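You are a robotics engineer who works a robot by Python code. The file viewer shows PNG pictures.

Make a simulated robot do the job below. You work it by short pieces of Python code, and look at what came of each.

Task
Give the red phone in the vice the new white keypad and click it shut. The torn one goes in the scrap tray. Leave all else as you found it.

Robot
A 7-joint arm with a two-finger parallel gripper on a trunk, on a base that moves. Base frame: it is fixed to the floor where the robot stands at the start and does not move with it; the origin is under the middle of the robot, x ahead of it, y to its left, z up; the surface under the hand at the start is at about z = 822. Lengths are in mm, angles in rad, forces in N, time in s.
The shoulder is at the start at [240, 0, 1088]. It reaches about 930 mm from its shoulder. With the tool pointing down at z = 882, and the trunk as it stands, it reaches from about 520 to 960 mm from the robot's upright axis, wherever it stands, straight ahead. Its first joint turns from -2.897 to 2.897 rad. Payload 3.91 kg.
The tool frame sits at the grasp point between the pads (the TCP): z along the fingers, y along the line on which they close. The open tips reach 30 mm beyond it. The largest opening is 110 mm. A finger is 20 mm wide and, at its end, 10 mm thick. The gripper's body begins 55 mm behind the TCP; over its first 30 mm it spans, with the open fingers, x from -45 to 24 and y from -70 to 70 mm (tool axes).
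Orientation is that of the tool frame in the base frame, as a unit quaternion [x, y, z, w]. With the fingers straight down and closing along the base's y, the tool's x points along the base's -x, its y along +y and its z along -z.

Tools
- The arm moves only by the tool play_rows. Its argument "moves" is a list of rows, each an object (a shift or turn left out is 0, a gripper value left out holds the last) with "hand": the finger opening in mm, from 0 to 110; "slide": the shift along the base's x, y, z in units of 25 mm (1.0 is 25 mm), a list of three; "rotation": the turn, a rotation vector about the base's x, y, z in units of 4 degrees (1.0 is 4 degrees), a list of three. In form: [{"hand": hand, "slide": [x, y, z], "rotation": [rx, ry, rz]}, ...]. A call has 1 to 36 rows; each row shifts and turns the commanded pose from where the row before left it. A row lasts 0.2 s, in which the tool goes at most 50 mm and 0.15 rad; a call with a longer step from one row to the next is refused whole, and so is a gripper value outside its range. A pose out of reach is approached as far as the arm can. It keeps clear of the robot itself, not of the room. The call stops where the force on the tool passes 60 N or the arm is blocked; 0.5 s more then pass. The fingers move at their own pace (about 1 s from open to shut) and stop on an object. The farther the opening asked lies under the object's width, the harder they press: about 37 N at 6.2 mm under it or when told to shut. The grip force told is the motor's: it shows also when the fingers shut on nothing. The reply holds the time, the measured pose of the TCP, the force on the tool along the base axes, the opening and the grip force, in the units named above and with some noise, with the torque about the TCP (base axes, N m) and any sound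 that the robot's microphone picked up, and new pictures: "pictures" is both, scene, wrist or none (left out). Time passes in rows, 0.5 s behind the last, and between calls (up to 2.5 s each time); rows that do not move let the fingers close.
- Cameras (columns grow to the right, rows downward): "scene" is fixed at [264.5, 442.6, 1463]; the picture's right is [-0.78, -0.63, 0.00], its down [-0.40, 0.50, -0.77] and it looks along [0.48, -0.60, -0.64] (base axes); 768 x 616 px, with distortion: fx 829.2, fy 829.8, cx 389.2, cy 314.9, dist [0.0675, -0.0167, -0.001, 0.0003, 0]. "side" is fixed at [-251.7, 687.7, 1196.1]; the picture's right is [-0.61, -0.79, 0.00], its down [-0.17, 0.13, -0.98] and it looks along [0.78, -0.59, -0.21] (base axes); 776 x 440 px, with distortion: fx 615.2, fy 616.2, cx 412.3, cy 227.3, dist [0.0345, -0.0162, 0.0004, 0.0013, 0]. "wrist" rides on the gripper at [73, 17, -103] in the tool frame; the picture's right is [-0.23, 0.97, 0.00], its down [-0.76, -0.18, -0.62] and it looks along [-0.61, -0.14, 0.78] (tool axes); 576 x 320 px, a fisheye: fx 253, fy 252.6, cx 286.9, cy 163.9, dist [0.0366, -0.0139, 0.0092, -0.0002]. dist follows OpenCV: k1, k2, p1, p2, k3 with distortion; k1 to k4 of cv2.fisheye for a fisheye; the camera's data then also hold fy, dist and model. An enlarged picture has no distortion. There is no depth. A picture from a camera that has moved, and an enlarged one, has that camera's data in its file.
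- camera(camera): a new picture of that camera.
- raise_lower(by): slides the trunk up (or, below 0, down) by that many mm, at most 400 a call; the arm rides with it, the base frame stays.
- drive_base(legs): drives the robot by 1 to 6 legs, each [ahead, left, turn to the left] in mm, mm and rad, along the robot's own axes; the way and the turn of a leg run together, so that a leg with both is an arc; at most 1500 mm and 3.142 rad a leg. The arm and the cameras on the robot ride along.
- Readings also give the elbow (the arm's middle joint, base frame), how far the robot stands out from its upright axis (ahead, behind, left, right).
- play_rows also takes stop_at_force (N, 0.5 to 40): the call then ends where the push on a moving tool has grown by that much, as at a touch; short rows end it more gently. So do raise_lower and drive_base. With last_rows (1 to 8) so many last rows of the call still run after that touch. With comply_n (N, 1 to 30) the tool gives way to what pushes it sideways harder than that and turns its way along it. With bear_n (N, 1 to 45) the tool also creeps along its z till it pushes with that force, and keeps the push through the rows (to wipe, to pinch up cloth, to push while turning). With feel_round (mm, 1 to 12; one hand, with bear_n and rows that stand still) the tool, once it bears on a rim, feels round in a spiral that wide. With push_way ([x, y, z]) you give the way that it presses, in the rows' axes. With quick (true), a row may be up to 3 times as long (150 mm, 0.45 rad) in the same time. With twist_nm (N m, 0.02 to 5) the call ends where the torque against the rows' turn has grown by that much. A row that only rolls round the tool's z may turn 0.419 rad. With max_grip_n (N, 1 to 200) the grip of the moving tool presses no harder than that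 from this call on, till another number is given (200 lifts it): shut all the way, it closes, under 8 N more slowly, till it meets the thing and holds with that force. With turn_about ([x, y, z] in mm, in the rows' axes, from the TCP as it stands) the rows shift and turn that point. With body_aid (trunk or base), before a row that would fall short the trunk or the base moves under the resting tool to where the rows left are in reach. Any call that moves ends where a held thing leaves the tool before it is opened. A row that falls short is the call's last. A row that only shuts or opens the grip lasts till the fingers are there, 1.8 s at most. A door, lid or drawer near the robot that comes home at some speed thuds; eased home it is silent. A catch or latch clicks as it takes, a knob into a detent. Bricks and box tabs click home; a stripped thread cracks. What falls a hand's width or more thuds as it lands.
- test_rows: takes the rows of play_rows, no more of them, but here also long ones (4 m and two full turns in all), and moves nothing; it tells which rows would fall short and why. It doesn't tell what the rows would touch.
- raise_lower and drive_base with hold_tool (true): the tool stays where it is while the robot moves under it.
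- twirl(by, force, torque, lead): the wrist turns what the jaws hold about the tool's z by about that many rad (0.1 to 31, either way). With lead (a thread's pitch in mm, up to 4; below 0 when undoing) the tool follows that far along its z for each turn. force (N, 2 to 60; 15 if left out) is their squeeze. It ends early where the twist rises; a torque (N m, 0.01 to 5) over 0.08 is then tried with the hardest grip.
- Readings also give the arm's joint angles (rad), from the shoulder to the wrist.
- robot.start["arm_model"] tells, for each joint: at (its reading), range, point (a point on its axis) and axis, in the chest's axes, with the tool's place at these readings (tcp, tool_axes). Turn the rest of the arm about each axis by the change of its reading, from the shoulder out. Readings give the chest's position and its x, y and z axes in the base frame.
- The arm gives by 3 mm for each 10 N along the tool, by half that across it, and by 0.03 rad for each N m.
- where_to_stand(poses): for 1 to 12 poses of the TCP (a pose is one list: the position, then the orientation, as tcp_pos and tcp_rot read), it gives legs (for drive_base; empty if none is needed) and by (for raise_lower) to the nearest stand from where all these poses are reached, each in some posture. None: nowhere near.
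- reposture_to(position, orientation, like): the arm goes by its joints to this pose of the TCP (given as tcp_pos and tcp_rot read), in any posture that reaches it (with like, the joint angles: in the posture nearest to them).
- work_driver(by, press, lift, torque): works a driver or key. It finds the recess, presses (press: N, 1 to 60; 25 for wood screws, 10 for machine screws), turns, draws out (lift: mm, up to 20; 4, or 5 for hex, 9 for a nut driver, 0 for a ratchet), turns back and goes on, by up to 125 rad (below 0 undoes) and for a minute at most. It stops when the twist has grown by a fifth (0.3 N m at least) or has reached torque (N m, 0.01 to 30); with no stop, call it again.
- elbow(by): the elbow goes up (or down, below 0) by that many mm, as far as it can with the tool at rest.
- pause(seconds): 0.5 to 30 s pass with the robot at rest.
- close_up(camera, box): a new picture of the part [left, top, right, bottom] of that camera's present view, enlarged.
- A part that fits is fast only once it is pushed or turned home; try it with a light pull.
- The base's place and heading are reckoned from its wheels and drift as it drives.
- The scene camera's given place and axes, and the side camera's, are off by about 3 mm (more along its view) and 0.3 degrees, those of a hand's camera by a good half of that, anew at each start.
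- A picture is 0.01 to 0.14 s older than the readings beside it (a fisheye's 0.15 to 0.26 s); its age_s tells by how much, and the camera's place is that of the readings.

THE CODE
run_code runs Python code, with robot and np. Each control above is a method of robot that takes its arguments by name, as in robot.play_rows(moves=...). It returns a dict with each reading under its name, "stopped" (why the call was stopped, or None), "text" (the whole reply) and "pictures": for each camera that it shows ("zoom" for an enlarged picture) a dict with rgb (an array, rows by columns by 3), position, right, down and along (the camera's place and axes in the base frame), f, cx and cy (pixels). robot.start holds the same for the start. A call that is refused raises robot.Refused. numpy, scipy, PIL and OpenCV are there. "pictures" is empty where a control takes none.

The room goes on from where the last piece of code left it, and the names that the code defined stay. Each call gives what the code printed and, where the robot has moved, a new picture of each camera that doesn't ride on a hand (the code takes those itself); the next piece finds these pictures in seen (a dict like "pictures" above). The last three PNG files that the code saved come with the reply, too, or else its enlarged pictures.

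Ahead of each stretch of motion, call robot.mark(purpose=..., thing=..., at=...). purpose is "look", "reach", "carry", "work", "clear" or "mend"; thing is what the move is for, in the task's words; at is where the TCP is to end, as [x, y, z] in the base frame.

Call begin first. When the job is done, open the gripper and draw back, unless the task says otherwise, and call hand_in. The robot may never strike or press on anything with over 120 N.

Request:
begin()

```text
The code runs in /workdir/runs/start0.
t: 0.0
tcp_pos: [351.9, -403.1, 1011.5]
tcp_rot: [0.0, 1.0, 0.0, 0.0]
force: [0.8, -0.3, 0.3]
ft_torque: [0.04, 0.04, 0.0]
grip_width: 110.0
gripper_force: 0.1
joint angles: [0.199, 2.107, 1.531, 2.042, 1.07, 1.368, 0.942]
elbow: [535.3, -99.5, 1272.8]
trunk travel left (down, up): [-603.0, 79.0]
robot x, y, heading: [-2.3, -1.6, 0.003]
stands out: [615.0, 340.0, 340.0, 472.0]
chest position: [139.7, 0.2, 1087.8]
chest axes: [[1.0, 0.0, 0.0], [0.0, 1.0, 0.0], [0.0, 0.0, 1.0]]
at 0 s; pictures: scene, side
```

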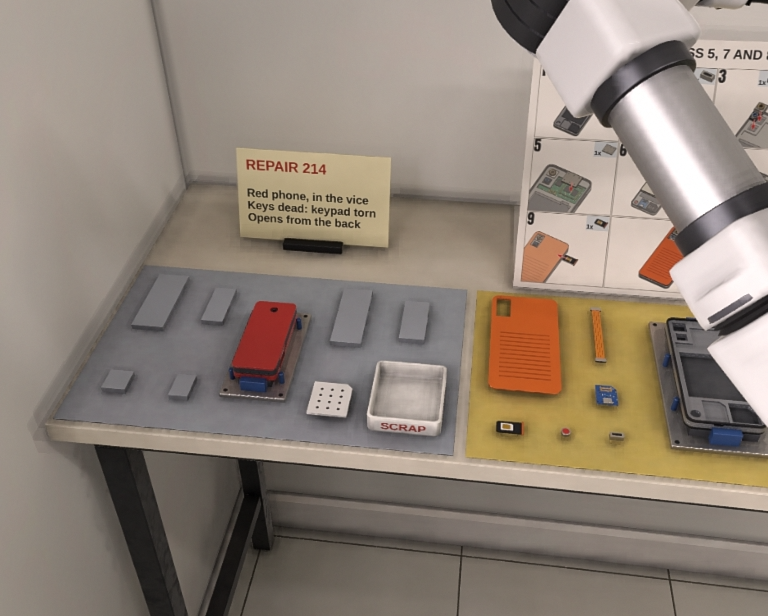

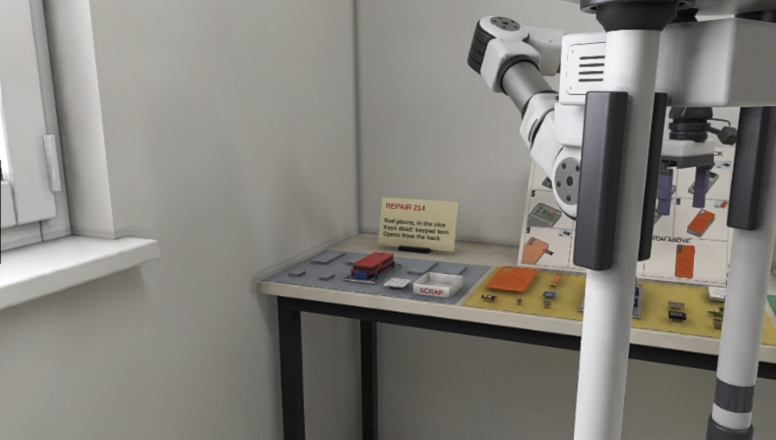

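```python
from PIL import Image
import json
print(robot.start.keys())
print(robot.start["arm_model"])
def sv(p,name):
    Image.fromarray(np.asarray(p['rgb']).astype(np.uint8)).save(name)
r=robot.close_up(camera="scene",box=[200,280,340,410]); z1=r['pictures']['zoom']; sv(z1,'a.png')
print({k:v for k,v in z1.items() if k!='rgb'}, z1['rgb'].shape)
r=robot.close_up(camera="scene",box=[60,240,480,460]); z2=r['pictures']['zoom']; sv(z2,'b.png')
r=robot.close_up(camera="side",box=[330,235,420,300]); z3=r['pictures']['zoom']; sv(z3,'c.png')
print(r['text'])
```

```text
dict_keys(['stopped', 'text', 't', 'tcp_pos', 'tcp_rot', 'force', 'ft_torque', 'grip_width', 'gripper_force', 'joint angles', 'elbow', 'trunk travel left (down, up)', 'robot x, y, heading', 'stands out', 'chest position', 'chest axes', 'pictures', 'arm_model'])
{'at': [0.19827, 2.10609, 1.53065, 2.04238, 1.07024, 1.36851, 0.94178], 'range': [[-2.86234, 2.86234], [-1.15192, 2.16421], [-2.56563, 2.56563], [0.03491, 2.56563], [-2.86234, 2.86234], [-2.00713, 2.00713], [-3.00197, 3.00197]], 'point': [[100.0, 0.0, 100.0], [100.0, 0.0, 0.0], [191.1, -18.3, 55.1], [395.9, -95.4, 184.8], [352.6, -207.6, 178.3], [211.5, -401.5, 129.1], [211.5, -401.5, 59.1]], 'axis': [[0.0, 0.0, -1.0], [-0.197, -0.9804, 0.0], [0.8433, -0.1694, 0.51], [0.4917, -0.1398, -0.8595], [-0.5764, -0.7921, -0.2009], [0.8086, -0.5884, 0.0], [0.0, 0.0001, -1.0]], 'slides': [False, False, False, False, False, False, False], 'tcp': [211.5, -401.5, -75.9], 'tool_axes': [[-1.0, 0.0, 0.0], [0.0, 1.0, 0.0001], [0.0, 0.0001, -1.0]]}
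{'position': array([ 264.5,  442.6, 1463. ]), 'right': array([-0.7789, -0.6272,  0.    ]), 'down': array([-0.3999,  0.4967, -0.7703]), 'along': array([ 0.4831, -0.6   , -0.6376]), 'f': 3925.0, 'cx': 946.5, 'cy': 164.7, 'age_s': 0.081} (614, 768, 3)
6.82 times; it has an f, cx and cy of its own
at 0 s; pictures: a.png, b.png, c.png
```

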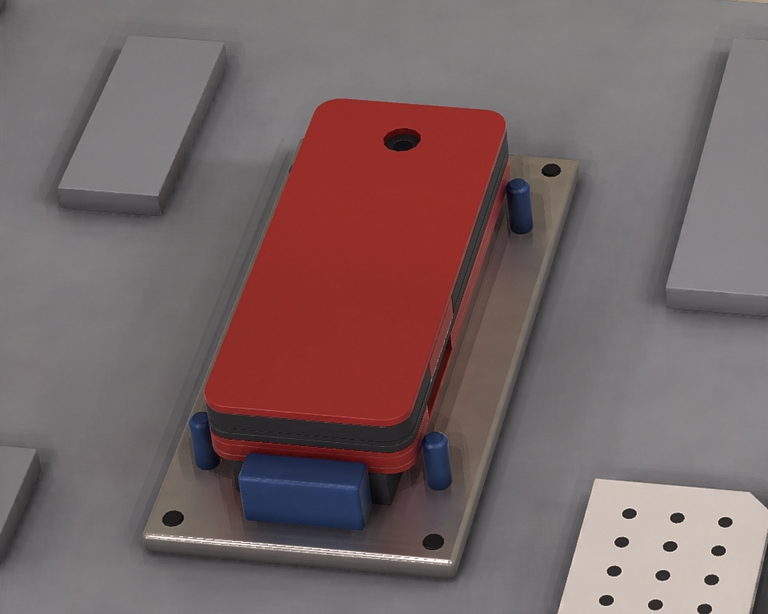

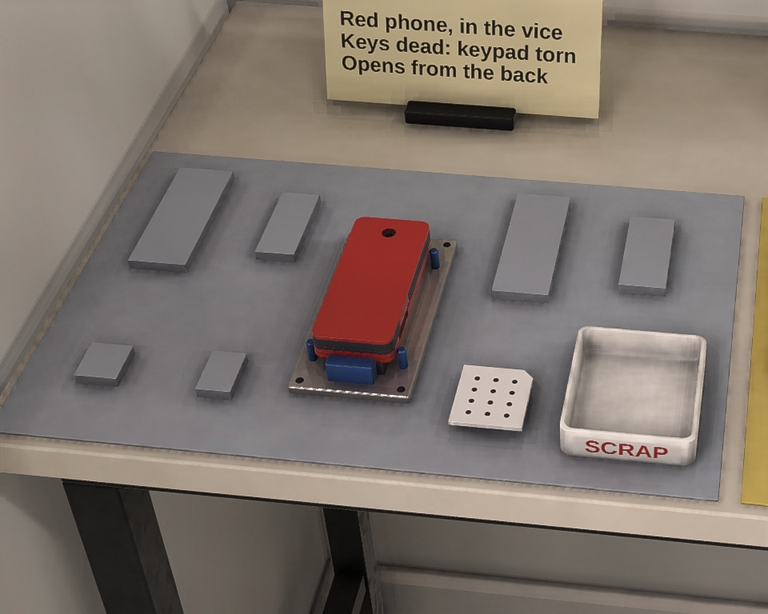

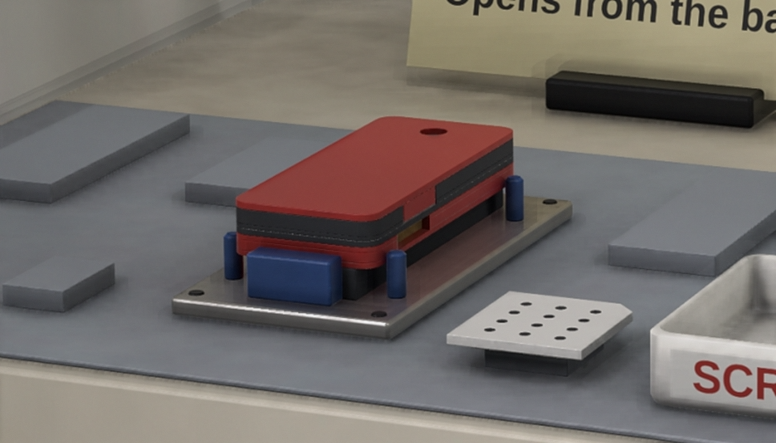

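```python
r=robot.close_up(camera="scene",box=[225,335,305,400]); z4=r['pictures']['zoom']; sv(z4,'a.png')
r=robot.close_up(camera="scene",box=[290,360,380,430]); z5=r['pictures']['zoom']; sv(z5,'b.png')
r=robot.close_up(camera="side",box=[348,248,400,285]); z6=r['pictures']['zoom']; sv(z6,'c.png')
print(r['text'])
for k,p in robot.start['pictures'].items(): print(k,{a:b for a,b in p.items() if a!='rgb'})
```

```text
12.00 times; it has an f, cx and cy of its own
scene {'position': array([ 264.5,  442.6, 1463. ]), 'right': array([-0.7789, -0.6272,  0.    ]), 'down': array([-0.3999,  0.4967, -0.7703]), 'along': array([ 0.4831, -0.6   , -0.6376]), 'f': 829.2, 'cx': 389.2, 'cy': 314.9, 'fy': 829.8, 'dist': array([ 0.0675, -0.0167, -0.001 ,  0.0003,  0.    ]), 'model': 'radial', 'age_s': 0.081}
wrist {'position': array([ 278.2, -385.9, 1114.7]), 'right': array([0.2275, 0.9738, 0.0014]), 'down': array([ 0.7614, -0.1787,  0.6231]), 'along': array([ 0.607 , -0.1407, -0.7821]), 'f': 253.0, 'cx': 286.9, 'cy': 163.9, 'fy': 252.6, 'dist': array([ 0.0366, -0.0139,  0.0092, -0.0002]), 'model': 'fisheye', 'age_s': 0.228}
side {'position': array([-251.7,  687.7, 1196.1]), 'right': array([-0.6081, -0.7938,  0.    ]), 'down': array([-0.1651,  0.1265, -0.9781]), 'along': array([ 0.7765, -0.5948, -0.208 ]), 'f': 615.2, 'cx': 412.3, 'cy': 227.3, 'fy': 616.2, 'dist': array([ 0.0345, -0.0162,  0.0004,  0.0013,  0.    ]), 'model': 'radial', 'age_s': 0.087}
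at 0 s; pictures: a.png, b.png, c.png
```

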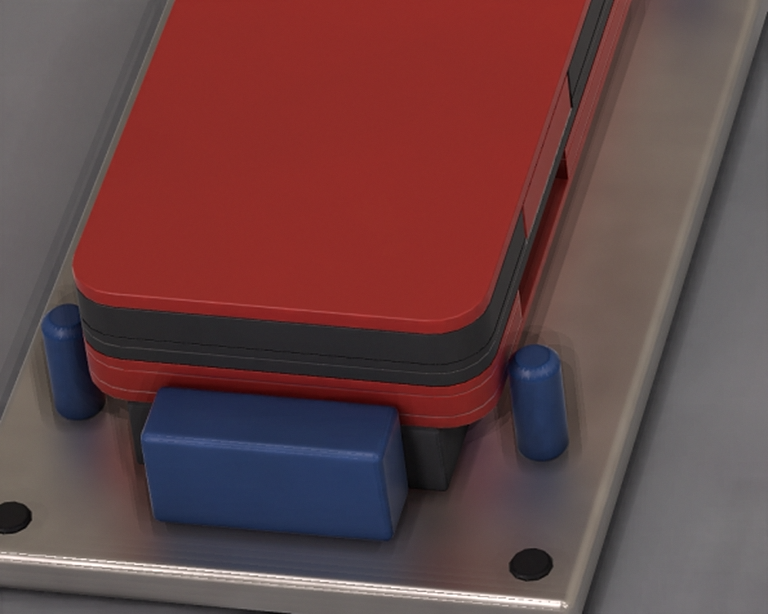

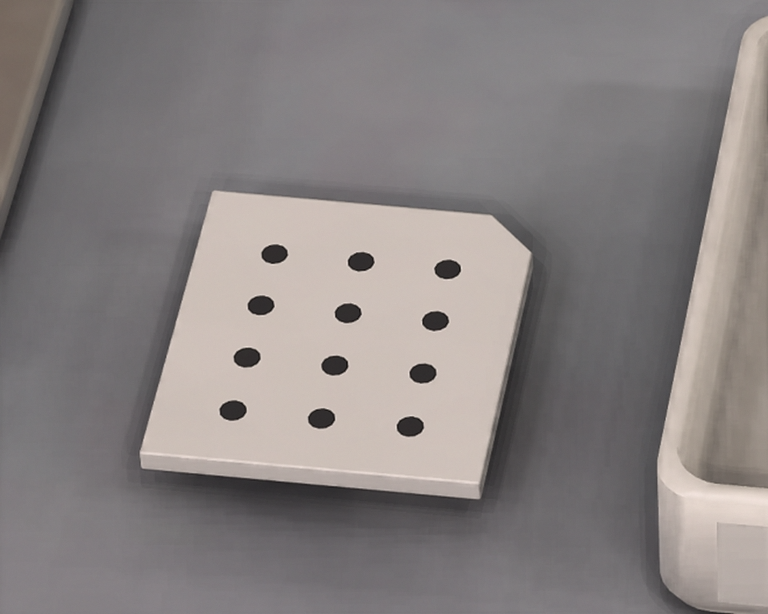

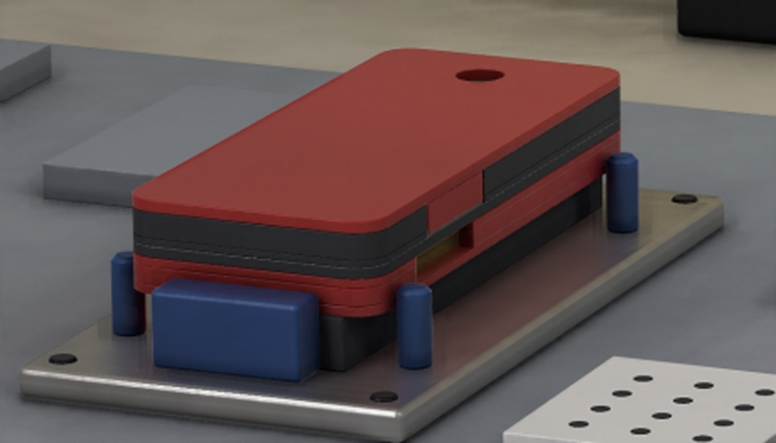

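```python
import cv2
def ray(p,u,v):
    m=p.get('model',None)
    f=p['f']; fy=p.get('fy',f)
    if m=='fisheye':
        K=np.array([[f,0,p['cx']],[0,fy,p['cy']],[0,0,1]])
        x,y=cv2.fisheye.undistortPoints(np.array([[[u,v]]],float),K,np.array(p['dist']))[0,0]
    elif m=='radial':
        K=np.array([[f,0,p['cx']],[0,fy,p['cy']],[0,0,1]])
        x,y=cv2.undistortPoints(np.array([[[u,v]]],float),K,np.array(p['dist']))[0,0]
    else:
        x=(u-p['cx'])/f; y=(v-p['cy'])/fy
    d=np.array(p['along'])+x*np.array(p['right'])+y*np.array(p['down'])
    return np.array(p['position'],float),d/np.linalg.norm(d)
def atz(p,u,v,z):
    o,d=ray(p,u,v); return o+d*(z-o[2])/d[2]
def tri(*obs):
    A=np.zeros((3,3));b=np.zeros(3);R=[]
    for p,u,v in obs:
        o,d=ray(p,u,v);M=np.eye(3)-np.outer(d,d);A+=M;b+=M@o;R.append((M,o))
    X=np.linalg.solve(A,b)
    return X,[round(float(np.linalg.norm(M@(X-o))),2) for M,o in R]
def proj(p,X):
    X=np.asarray(X,float).reshape(-1,3)-np.array(p['position'])
    c=np.stack([X@p['right'],X@p['down'],X@p['along']],1)
    m=p.get('model',None); f=p['f']; fy=p.get('fy',f)
    K=np.array([[f,0,p['cx']],[0,fy,p['cy']],[0,0,1]])
    if m=='fisheye':
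        return cv2.fisheye.projectPoints(c.reshape(-1,1,3),np.zeros(3),np.zeros(3),K,np.array(p['dist']))[0].reshape(-1,2)
    d=np.array(p['dist']) if m=='radial' else np.zeros(5)
    return cv2.projectPoints(c.reshape(-1,1,3),np.zeros(3),np.zeros(3),K,d)[0].reshape(-1,2)
np.set_printoptions(precision=2,suppress=True)
# screws on the vice plate
print('screw FL',tri((z1,173,518),(z6,63,358)))
print('screw FR',tri((z1,433,541),(z6,384,397)))
print('screw BR',tri((z1,551,170),(z6,684,199)))
print('hole',tri((z1,402,139),(z6,480,75)))
print('kp FL',tri((z5,141,451),(z3,447,337)))
print('kp FR',tri((z5,481,483),(z3,582,350)))
print('kp BL',tri((z5,213,191),(z3,510,292)))
print('tab top front',tri((z4,524,205),(z6,428,205)))
print('tab top back',tri((z4,568,68),(z6,483,173)))
sv(robot.start['pictures']['wrist'],'w.png')
```

```text
screw FL (array([802.27,  53.39, 829.03]), [2.21, 2.21])
screw FR (array([751.46,  20.93, 828.24]), [2.12, 2.12])
screw BR (array([821.25, -92.76, 828.34]), [2.52, 2.52])
hole (array([834.03, -55.8 , 855.41]), [2.53, 2.53])
kp FL (array([709.32,  25.17, 832.4 ]), [1.89, 1.89])
kp FR (array([672.69,   3.74, 833.44]), [1.96, 1.96])
kp BL (array([732.75, -13.67, 833.18]), [2.27, 2.27])
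tab top front (array([773.93,  -3.72, 852.82]), [2.15, 2.15])
tab top back (array([787.19, -24.43, 852.22]), [2.18, 2.18])
at 0 s; pictures: w.png
```

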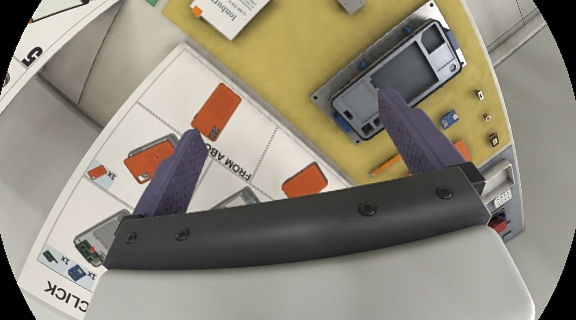

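```python
r=robot.close_up(camera="scene",box=[90,260,250,410]); z7=r['pictures']['zoom']; sv(z7,'a.png')
r=robot.close_up(camera="scene",box=[295,275,465,445]); z8=r['pictures']['zoom']; sv(z8,'b.png')
r=robot.close_up(camera="side",box=[375,245,480,305]); z9=r['pictures']['zoom']; sv(z9,'c.png')
```

```text
at 0 s; pictures: a.png, b.png, c.png
```

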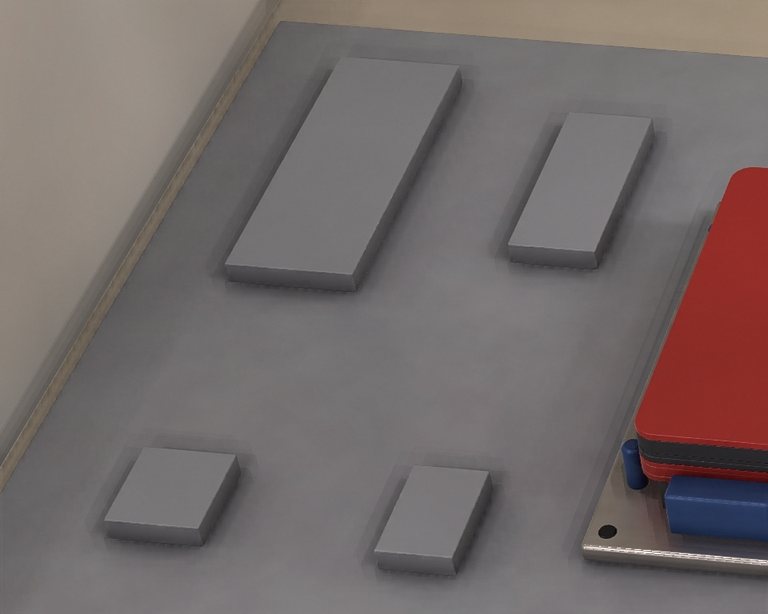

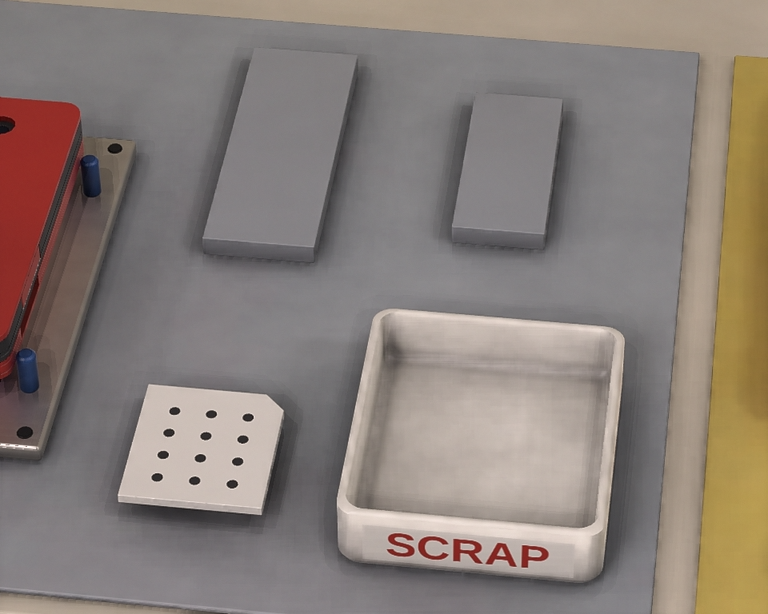

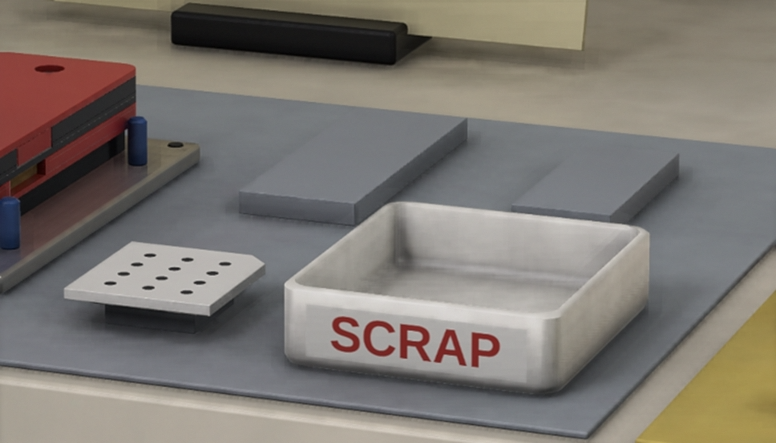

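```python
print(tri((z8,204,239),(z9,240,191)),tri((z8,315,247),(z9,355,204)),tri((z8,358,55),(z9,467,118)))
print(tri((z8,453,227),(z9,513,207)),tri((z8,563,98),(z9,679,153)))
th=np.radians(-58.5)
A=np.array([np.cos(th),np.sin(th),0]); Rr=np.array([np.sin(th),-np.cos(th),0])
O=np.array([810.,-20,0])
def T(X): X=np.asarray(X,float)-O; return np.array([X@Rr,X@A,X[2]])
def B(t): return O+t[0]*Rr+t[1]*A+np.array([0,0,t[2]])
print(A,Rr)
def show(name,p,pts,z):
    P=np.array([T(atz(p,u,v,z)) for u,v in pts]); print(name,P[:,:2].round(1).tolist(),'c',P.mean(0))
show('longR',z8,[(204,239),(315,247),(358,55),(253,48)],829)
show('medR',z8,[(453,227),(545,233),(563,98),(475,93)],829)
show('longL',z7,[(226,264),(355,274),(461,65),(339,57)],829)
show('medL',z7,[(509,246),(597,252),(654,118),(569,112)],829)
show('smL',z7,[(105,520),(201,528),(239,454),(144,447)],829)
show('smL2',z7,[(375,551),(454,557),(490,471),(413,465)],829)
show('kp',z5,[(141,451),(481,483),(532,254),(492,215),(213,191)],832)
show('tray',z8,[(338,507),(606,529),(626,327),(378,308)],843)
show('screws',z1,[(173,518),(433,541),(551,170)],828)
show('cover',z1,[(206,396),(262,412),(380,421),(417,400),(506,120),(480,108),(340,99),(313,112),(402,139)],855)
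show('tab',z4,[(524,205),(568,68)],853)
```

```text
(array([767.38, -76.89, 828.93]), [2.42, 2.42]) (array([737.79, -96.44, 828.38]), [2.18, 2.18]) (array([ 790.62, -182.04,  828.44]), [2.57, 2.57])
(array([ 710.28, -132.73,  827.31]), [2.28, 2.28]) (array([ 721.85, -207.72,  828.02]), [2.48, 2.48])
[ 0.52 -0.85  0.  ] [-0.85 -0.52  0.  ]
longR [[64.1, 24.5], [99.9, 25.2], [99.2, 125.3], [62.8, 124.6]] c [ 81.49  74.89 829.  ]
medR [[142.3, 40.4], [171.8, 41.3], [171.3, 110.8], [141.5, 109.7]] c [156.69  75.54 829.  ]
longL [[-172.8, 23.9], [-134.4, 24.3], [-135.3, 124.7], [-174.1, 123.8]] c [-154.15   74.18  829.  ]
medL [[-94.4, 42.1], [-68.4, 42.7], [-68.9, 106.3], [-95.4, 105.9]] c [-81.76  74.25 829.  ]
smL [[-166.4, -80.8], [-140.1, -80.4], [-140.4, -51.9], [-166.9, -52.6]] c [-153.46  -66.41  829.  ]
smL2 [[-91.9, -82.8], [-70.7, -82.3], [-71.2, -49.7], [-92.5, -50.1]] c [-81.56 -66.19 829.  ]
kp [[60.6, -91.9], [102.8, -91.9], [102.5, -52.1], [96.4, -45.8], [60.4, -46.1]] c [ 84.54 -65.57 832.  ]
tray [[126.1, -99.0], [201.9, -97.7], [201.3, -14.3], [125.9, -15.5]] c [163.77 -56.62 843.  ]
screws [[-34.0, -67.0], [26.7, -66.6], [26.3, 66.5]] c [  6.35 -22.33 828.  ]
cover [[-26.5, -54.0], [-12.5, -57.5], [14.6, -57.0], [21.3, -49.2], [19.7, 52.3], [12.3, 56.1], [-22.9, 55.2], [-28.2, 49.3], [-3.9, 41.8]] c [ -2.9    4.13 855.  ]
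tab [[20.6, -34.3], [20.3, -10.5]] c [ 20.42 -22.39 853.  ]
at 0 s; pictures: none, as the robot has not moved
```

```python
from scipy.spatial.transform import Rotation as Rot
th=np.radians(-58.0)
A=np.array([np.cos(th),np.sin(th),0]); Rr=np.array([np.sin(th),-np.cos(th),0])
Z=np.array([0,0,1.])
def Rtool(yaw_deg=0):
    R0=Rot.from_matrix(np.stack([-A,-Rr,-Z],1))
    return Rot.from_rotvec([0,0,np.radians(yaw_deg)])*R0
last=robot.start
LOG=[]
def pose(r=None):
    r=r or last
    return np.array(r['tcp_pos'],float),Rot.from_quat(r['tcp_rot'])
def path_rows(pts,R0,R1,hand=None,vmax=40,wmax=0.12,n=None,smooth=0):
    P=np.array(pts,float)
    seg=np.linalg.norm(np.diff(P,axis=0),axis=1); s=np.r_[0,np.cumsum(seg)]; L=s[-1]
    rv=(R1*R0.inv()).as_rotvec(); ang=np.linalg.norm(rv)
    if n is None: n=int(max(2,np.ceil(1.35*L/vmax),np.ceil(1.35*ang/wmax)))
    t=np.linspace(0,1,n+1); u=0.4*t+0.6*(3*t**2-2*t**3)
    Q=np.stack([np.interp(u*L,s,P[:,i]) for i in range(3)],1) if L>0 else np.repeat(P[:1],n+1,0)
    rows=[]
    for i in range(n):
        row={'slide':((Q[i+1]-Q[i])/25).tolist(),'rotation':(np.degrees(rv*(u[i+1]-u[i]))/4).tolist()}
        if hand is not None: row['hand']=float(hand)
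        rows.append(row)
    return rows
def rep(r):
    p,R=pose(r); e=np.degrees((R*Rtool().inv()).as_rotvec())
    f=np.array(r['force'])
    print('t',r['t'],'T',T(p),'rot(r,a,z)',np.array([e@Rr,e@A,e[2]]),'F(r,a,z)',np.array([f@Rr,f@A,f[2]]),'tq',r['ft_torque'],'w',r['grip_width'],'gf',r['gripper_force'],'stop',r['stopped'])
    for l in r['text'].split('\n'):
        if 'sound' in l.lower() or 'click' in l.lower() or 'heard' in l.lower(): print('  >>',l)
def play(rows,**k):
    global last
    r=robot.play_rows(moves=rows,**k); last=r; LOG.append(r); rep(r); return r
p0,R0=pose()
print(T(p0), T(atz(robot.start['pictures']['scene'],514,288,822)),T(atz(robot.start['pictures']['scene'],313,252,822)))
print(T(B([0,0,0])), T(atz(z1,402,139,855)),T(atz(z4,524,205,853)),T(atz(z4,568,68,853)))
rows=path_rows([p0,B([90,-28,975])],R0,Rtool(),hand=66)
rows2=path_rows([B([90,-28,975]),B([-3.5,-22.5,925])],Rtool(),Rtool())
print(len(rows))
print(robot.test_rows(moves=rows+rows2+[{'slide':[0,0,-2.4]}])['text'])
print(robot.test_rows(moves=rows+path_rows([B([90,-28,975]),B([-154,52,870])],Rtool(),Rtool()))['text'])
```

```text
[ 591.5    82.13 1011.5 ] [274.99 158.94 822.  ] [  8.73 205.88 822.  ]
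[0. 0. 0.] [ -3.58  41.86 855.  ] [ 20.27 -34.5  853.  ] [ 20.18 -10.63 853.  ]
18
would fall short: row 17, 18, 19, 20, 21, 22, 23 (row 17: joint 7 at its end (1 is at the shoulder); short by 8.0 mm and 0.017 rad; another posture of the arm reaches the last pose; with body_aid the robot looks for a place from which the rows are in reach)
would fall short: row 17, 18, 19, 20, 21, 22, 23, 24, 25, 26, 27, 28 (row 17: joint 7 at its end (1 is at the shoulder); short by 8.0 mm and 0.017 rad; no clear posture reaches the last pose from here; it does with the base 100.0 mm ahead and 0.0 to the left; it does with the tool turned by [0.279, -0.436, 0.0] rad about the base axes; with body_aid the robot looks for a place from which the rows are in reach)
at 0 s; pictures: scene, side
```

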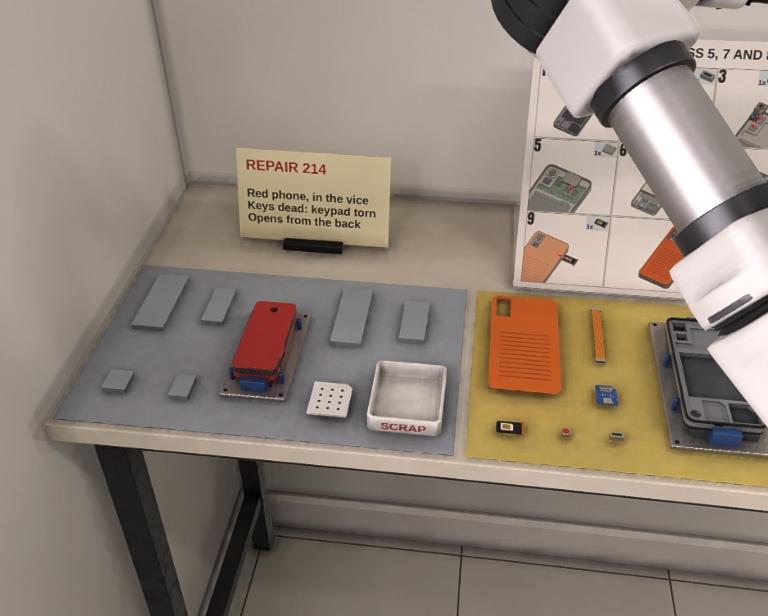

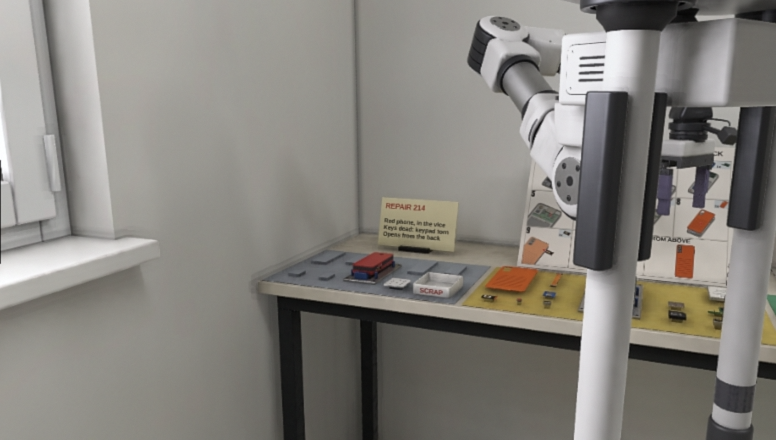

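```python
def Rtool(yaw_deg=0):
    R0=Rot.from_matrix(np.stack([A,Rr,-Z],1))
    return Rot.from_rotvec([0,0,np.radians(yaw_deg)])*R0
print(np.linalg.det(np.stack([A,Rr,-Z],1)), np.degrees((Rtool()*R0.inv()).as_rotvec()))
rows=path_rows([p0,B([400,10,1005]),B([90,-28,975])],R0,Rtool(),hand=66,wmax=0.14)
print(len(rows))
for tgt in [[-3.5,-22.5,860],[-154,52,860],[-82,75,860],[81,52,860],[157,75,860],[163,-56,870],[82,-68,858],[-82,-66,858]]:
    print(tgt,robot.test_rows(moves=rows+path_rows([B([90,-28,975]),B(tgt)],Rtool(),Rtool()))['text'])
am=robot.start['arm_model']
def fk(q,chest):
    pts=np.array(am['point'],float); ax=np.array(am['axis'],float); dq=np.array(q)-np.array(am['at'])
    Rc=np.eye(3); t=np.zeros(3); out=[]
    for i in range(7):
        out.append(Rc@pts[i]+t)
        Ri=Rot.from_rotvec(ax[i]/np.linalg.norm(ax[i])*dq[i]).as_matrix()
        t=Rc@(pts[i]-Ri@pts[i])+t; Rc=Rc@Ri
    return np.array(out)+chest, Rc@np.array(am['tcp'])+t+chest, Rc@np.array(am['tool_axes']).T
print(fk(robot.start['joint angles'],np.array(robot.start['chest position'])))
```

```text
1.0 [ -0.  -0. 122.]
21
[-3.5, -22.5, 860] every row is in reach
[-154, 52, 860] would fall short: row 31 (row 31: the arm is stretched; short by 4.0 mm and 0.0 rad; no clear posture reaches the last pose from here; it does with the base 100.0 mm ahead and 0.0 to the left; it does with the tool turned by [0.279, -0.436, 0.0] rad about the base axes; with body_aid the robot looks for a place from which the rows are in reach)
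[-82, 75, 860] every row is in reach
[81, 52, 860] every row is in reach
[157, 75, 860] every row is in reach
[163, -56, 870] every row is in reach
[82, -68, 858] every row is in reach
[-82, -66, 858] every row is in reach
(array([[ 239.7 ,    0.2 , 1187.8 ],
       [ 239.7 ,    0.2 , 1087.8 ],
       [ 330.74,  -18.16, 1142.98],
       [ 535.37,  -95.38, 1272.87],
       [ 492.05, -207.58, 1266.34],
       [ 350.95, -401.45, 1217.03],
       [ 350.98, -401.47, 1147.03]]), array([ 351.04, -401.52, 1012.03]), array([[-1.,  0.,  0.],
       [ 0.,  1., -0.],
       [-0., -0., -1.]]))
at 0 s; pictures: scene, side
```

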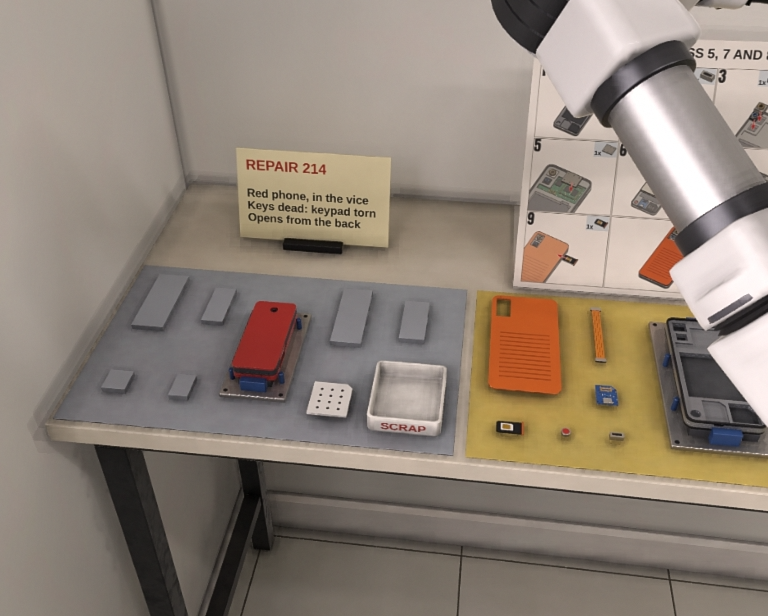

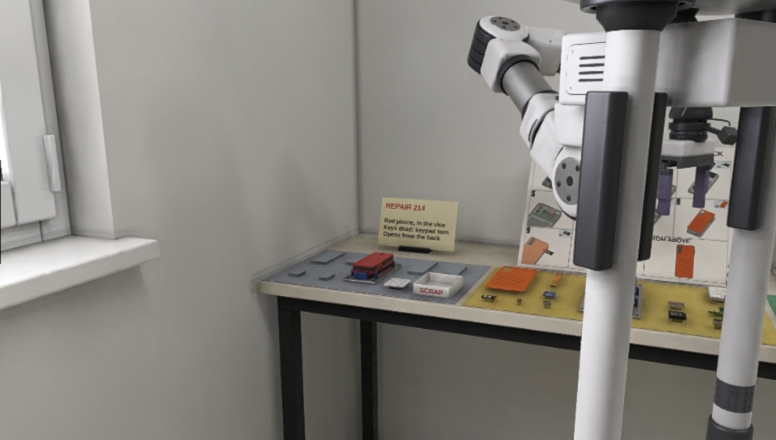

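```python
robot.mark(purpose="reach",thing="back cover of the red phone",at=B([-3.5,-22.5,880]).tolist())
rows=path_rows([p0,B([400,15,1005]),B([85,-15,960])],R0,Rtool(),hand=66,wmax=0.14)
r=play(rows,pictures="wrist")
print(r['text'])
W1=robot.camera(camera="wrist")['pictures']['wrist']
def up(p,name,s=2): 
    Image.fromarray(np.asarray(p['rgb']).astype(np.uint8)).resize((p['rgb'].shape[1]*s,p['rgb'].shape[0]*s),Image.LANCZOS).save(name)
up(W1,'w.png')
```

```text
t 4.7 T [ 84.73 -16.51 959.6 ] rot(r,a,z) [-0.06  0.1  -0.25] F(r,a,z) [ 0.08 -0.05 -0.1 ] tq [-0.02, 0.02, -0.04] w 66.0 gf 0.1 stop None
t: 4.7
tcp_pos: [729.4, -50.9, 959.6]
tcp_rot: [0.874, -0.487, 0.0, -0.001]
force: [-0.1, 0.0, -0.1]
ft_torque: [-0.02, 0.02, -0.04]
grip_width: 66.0
gripper_force: 0.1
joint angles: [-0.822, 1.829, 1.578, 1.82, 1.323, 1.503, 0.028]
elbow: [503.8, 231.7, 1181.8]
joints allow a turn about the tool's z of: [2.967, -3.142]
trunk travel left (down, up): [-603.0, 79.0]
robot x, y, heading: [-2.3, -1.6, 0.003]
stands out: [789.0, 340.0, 340.0, 340.0]
chest position: [140.1, -0.3, 1089.5]
chest axes: [[1.0, 0.0, 0.0], [0.0, 1.0, 0.0], [0.0, 0.0, 1.0]]
at 5 s; pictures: scene, side, w.png
```

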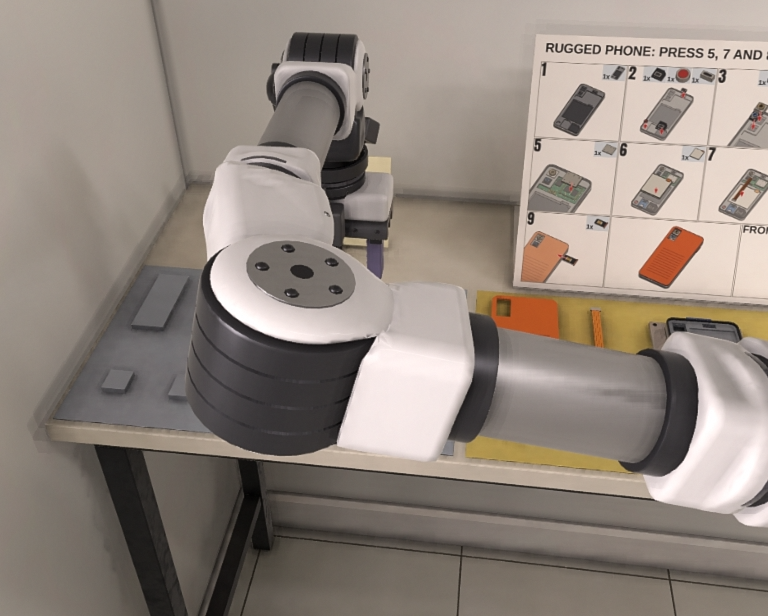

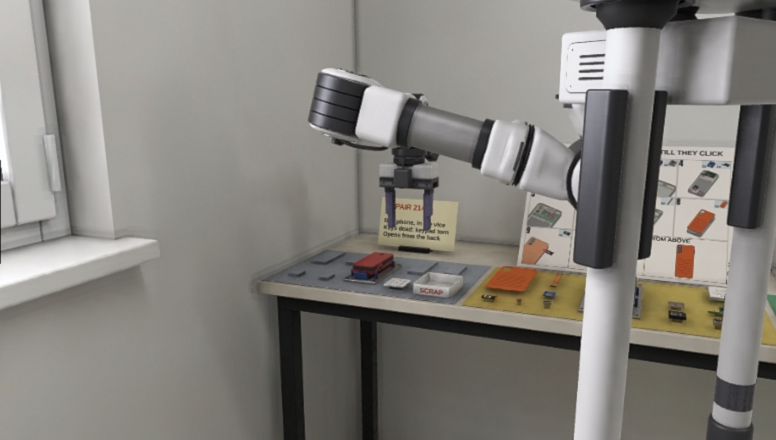

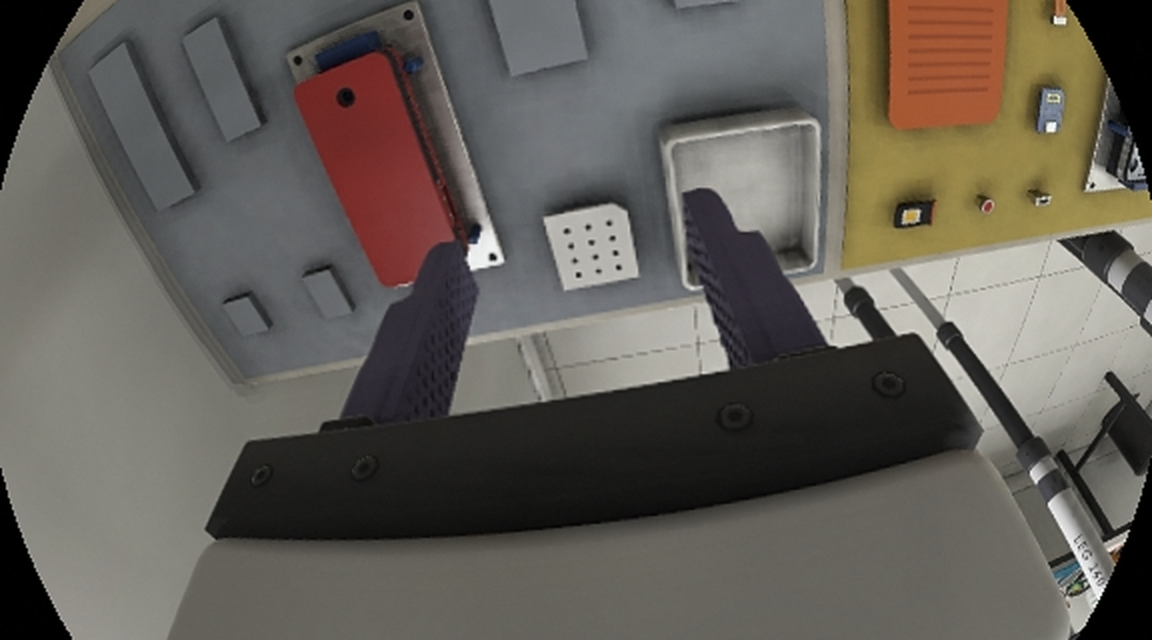

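```python
def zoom(cam,box,name=None):
    p=robot.close_up(camera=cam,box=[int(b) for b in box])['pictures']['zoom']
    if name: sv(p,name)
    return p
w1a=zoom('wrist',[130,0,280,150],'a.png')
w1b=zoom('wrist',[255,85,335,155],'b.png')
s1=zoom('side',[370,165,450,240],'c.png')
print({k:v for k,v in w1a.items() if k!='rgb'},w1a['rgb'].shape)
print({k:v for k,v in W1.items() if k!='rgb'})
P1=pose()
```

```text
{'position': array([ 754.4, -121.9, 1063.4]), 'right': array([-0.95, -0.32,  0.  ]), 'down': array([-0.25,  0.74,  0.62]), 'along': array([-0.2 ,  0.59, -0.78]), 'f': 708.4, 'cx': 591.3, 'cy': 614.8, 'age_s': 0.234} (576, 576, 3)
{'position': array([ 754.4, -121.9, 1063.4]), 'right': array([-0.95, -0.32,  0.  ]), 'down': array([-0.25,  0.74,  0.62]), 'along': array([-0.2 ,  0.59, -0.78]), 'f': 253.0, 'cx': 286.9, 'cy': 163.9, 'fy': 252.6, 'dist': array([ 0.04, -0.01,  0.01, -0.  ]), 'model': 'fisheye', 'age_s': 0.234}
at 5 s; pictures: a.png, b.png, c.png
```

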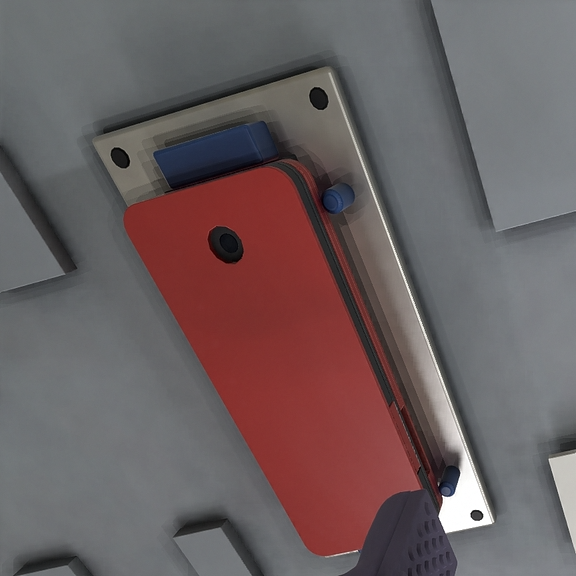

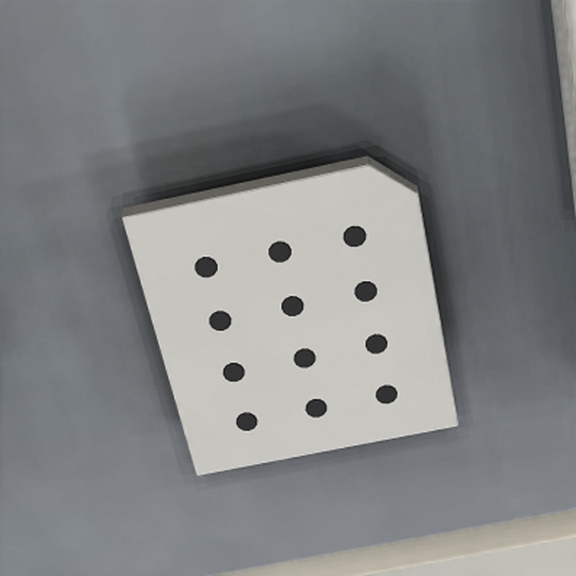

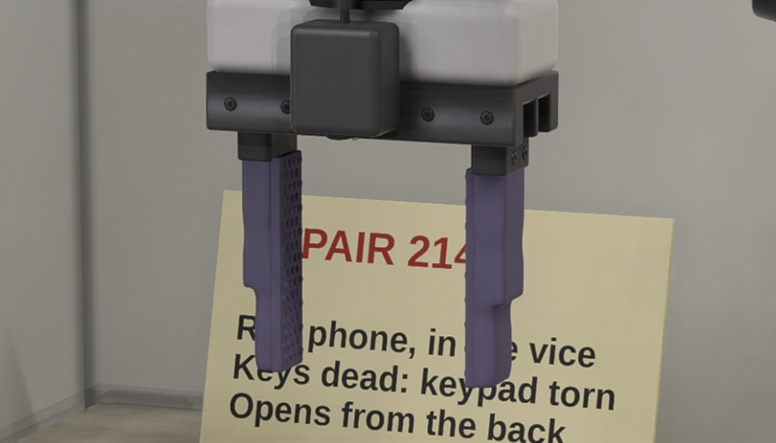

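```python
def tt(*obs):
    X,e=tri(*obs); return T(X),e
print('FR',tt((z1,433,541),(w1a,476.5,515)))
print('BR',tt((z1,551,170),(w1a,319,98)))
print('hole',tt((z1,402,139),(w1a,226,244)))
print('kp FL',tt((z5,141,451),(w1b,198,475)))
print('kp FR',tt((z5,481,483),(w1b,458,426)))
print('kp BL',tt((z5,213,191),(w1b,123,217)))
print('tab',tt((z4,568,68),(w1a,390,404)),tt((z4,524,205),(w1a,418,471)))
w1c=zoom('wrist',[200,100,260,160],'a.png')
w1d=zoom('wrist',[325,80,385,140],'b.png')
```

```text
FR (array([ 26.58, -68.01, 829.21]), [0.07, 0.07])
BR (array([ 27.88,  63.55, 830.24]), [0.32, 0.32])
hole (array([ -2.53,  39.91, 856.37]), [0.53, 0.53])
kp FL (array([ 60.3 , -94.79, 834.51]), [0.1, 0.1])
kp FR (array([101.98, -95.13, 834.47]), [0.43, 0.43])
kp BL (array([ 60.6 , -49.23, 834.63]), [0.05, 0.05])
tab (array([ 20.99, -11.69, 853.76]), [0.54, 0.54]) (array([ 20.78, -35.04, 853.36]), [0.37, 0.37])
at 5 s; pictures: a.png, b.png
```

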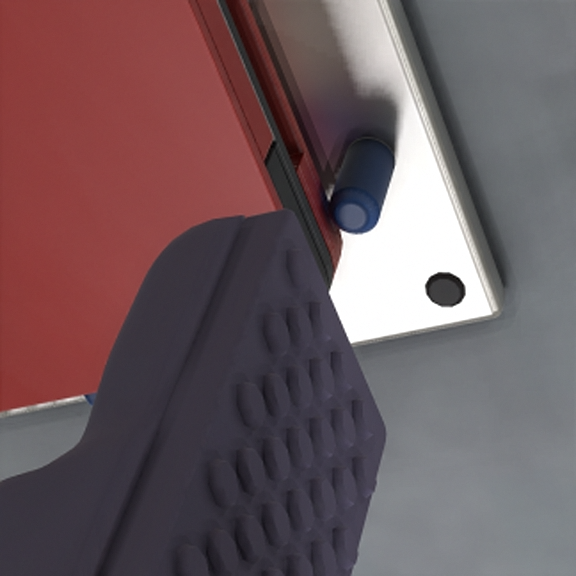

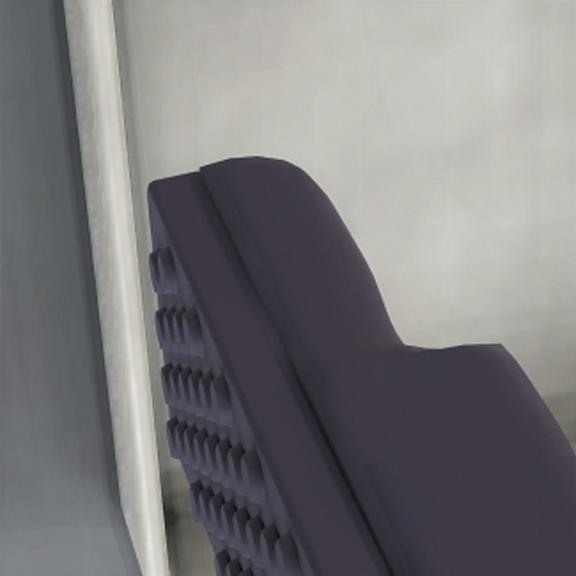

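```python
def ray_tool(p,u,v,P):
    o,d=ray(p,u,v); return P[1].inv().apply(o-P[0]),P[1].inv().apply(d)
def tool_at(p,u,v,P,axis,val):
    o,d=ray_tool(p,u,v,P); return o+d*(val-o[axis])/d[axis]
print(tool_at(w1c,293,210,P1,1,-33),tool_at(w1c,385,432,P1,1,-33),tool_at(w1d,148,184,P1,1,33))
print(tool_at(w1c,293,210,P1,2,30),tool_at(w1c,385,432,P1,2,30),tool_at(w1d,148,184,P1,2,30))
print(ray_tool(w1c,293,210,P1))
def goto(t,hand=None,yaw=0,via=(),vmax=40,n=None,R=None,**k):
    p,R0=pose()
    rows=path_rows([p]+[B(v) for v in via]+[B(t)],R0,R or Rtool(yaw),hand=hand,vmax=vmax,n=n)
    return play(rows,**k)
r=goto([-3,-23,905],hand=66)
W2=robot.camera(camera="wrist")['pictures']['wrist']; P2=pose(); up(W2,'w.png')
w2a=zoom('wrist',[180,0,380,200],'a.png')
s2=zoom('side',[340,215,410,290],'b.png')
```

```text
[ 12.12 -33.    26.45] [ -6.34 -33.    26.09] [12.02 33.   26.98]
[ 10.45 -34.33  30.  ] [ -8.73 -34.47  30.  ] [10.61 33.39 30.  ]
(array([  73.43,   15.92, -103.9 ]), array([-0.4 , -0.32,  0.86]))
t 6.0 T [ -2.63 -22.89 905.5 ] rot(r,a,z) [-0.19 -0.37  0.26] F(r,a,z) [0.13 0.39 0.  ] tq [-0.01, 0.0, 0.02] w 66.0 gf 0.0 stop None
at 6 s; pictures: scene, side, w.png, a.png, b.png
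```

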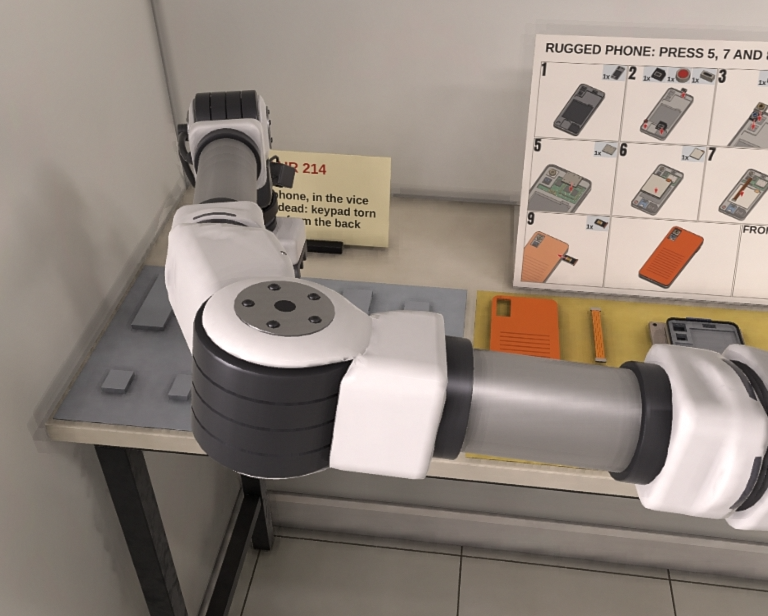

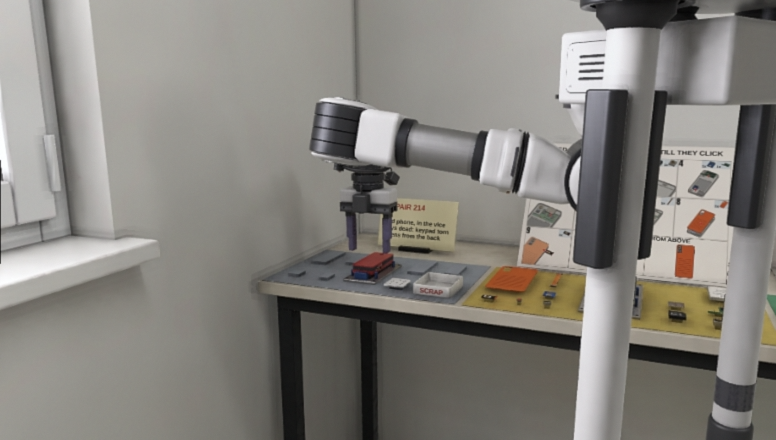

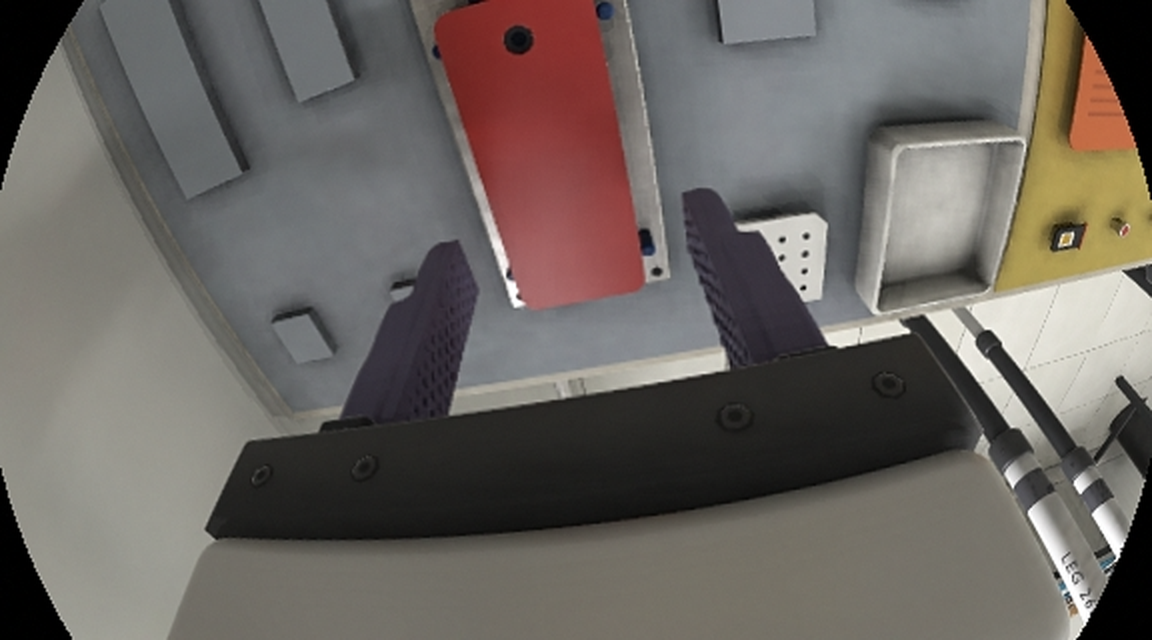

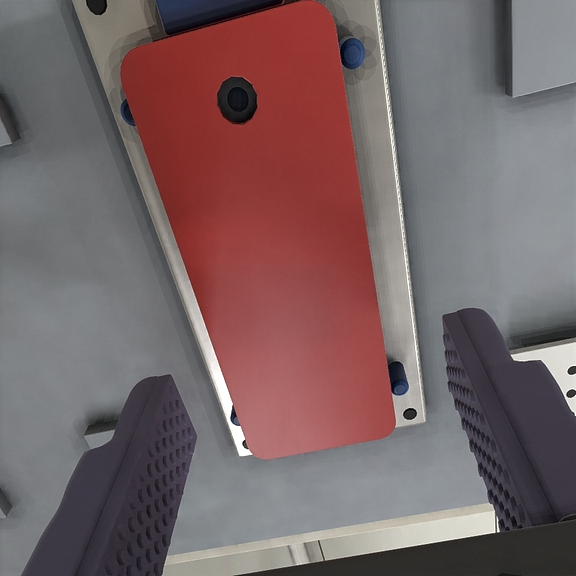

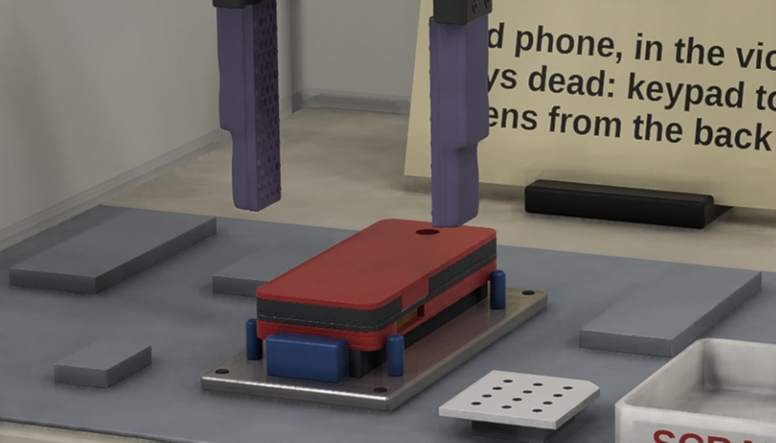

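```python
s2b=zoom('side',[342,232,402,287],'a.png')
w2b=zoom('wrist',[360,95,420,160],'b.png')
w2c=zoom('wrist',[200,0,320,70],'c.png')
print(s2b['rgb'].shape, w2b['rgb'].shape)
def dot(p,u,v,rad=14,thr=None):
    g=np.asarray(p['rgb']).astype(float).mean(2)
    u0,v0=int(round(u)),int(round(v))
    x0,y0=max(0,u0-rad),max(0,v0-rad)
    sub=g[y0:v0+rad+1,x0:u0+rad+1]
    c=np.median(g[v0-1:v0+2,u0-1:u0+2]); bg=np.median(np.r_[sub[0],sub[-1],sub[:,0],sub[:,-1]])
    m=(sub<(thr or (c+bg)/2)).astype(np.uint8)
    n,lab=cv2.connectedComponents(m); m=lab==lab[v0-y0,u0-x0]
    ys,xs=np.nonzero(m); return xs.mean()+x0,ys.mean()+y0
for p,u,v in [(z1,173,518),(z1,433,541),(z1,551,170),(w1a,476,515),(w1a,319,98),(w1a,120,157),(w2a,409,413)]:
    print(dot(p,u,v,18))
```

```text
(443, 776, 3) (576, 576, 3)
(np.float64(172.56204379562044), np.float64(518.1532846715329))
(np.float64(432.7802197802198), np.float64(541.5531135531136))
(np.float64(550.813725490196), np.float64(169.9656862745098))
(np.float64(476.3076923076923), np.float64(514.7115384615385))
(np.float64(318.31437125748505), np.float64(98.05688622754491))
(np.float64(119.80756013745705), np.float64(157.36082474226805))
(np.float64(409.536), np.float64(413.464))
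at 6 s; pictures: a.png, b.png, c.png
```

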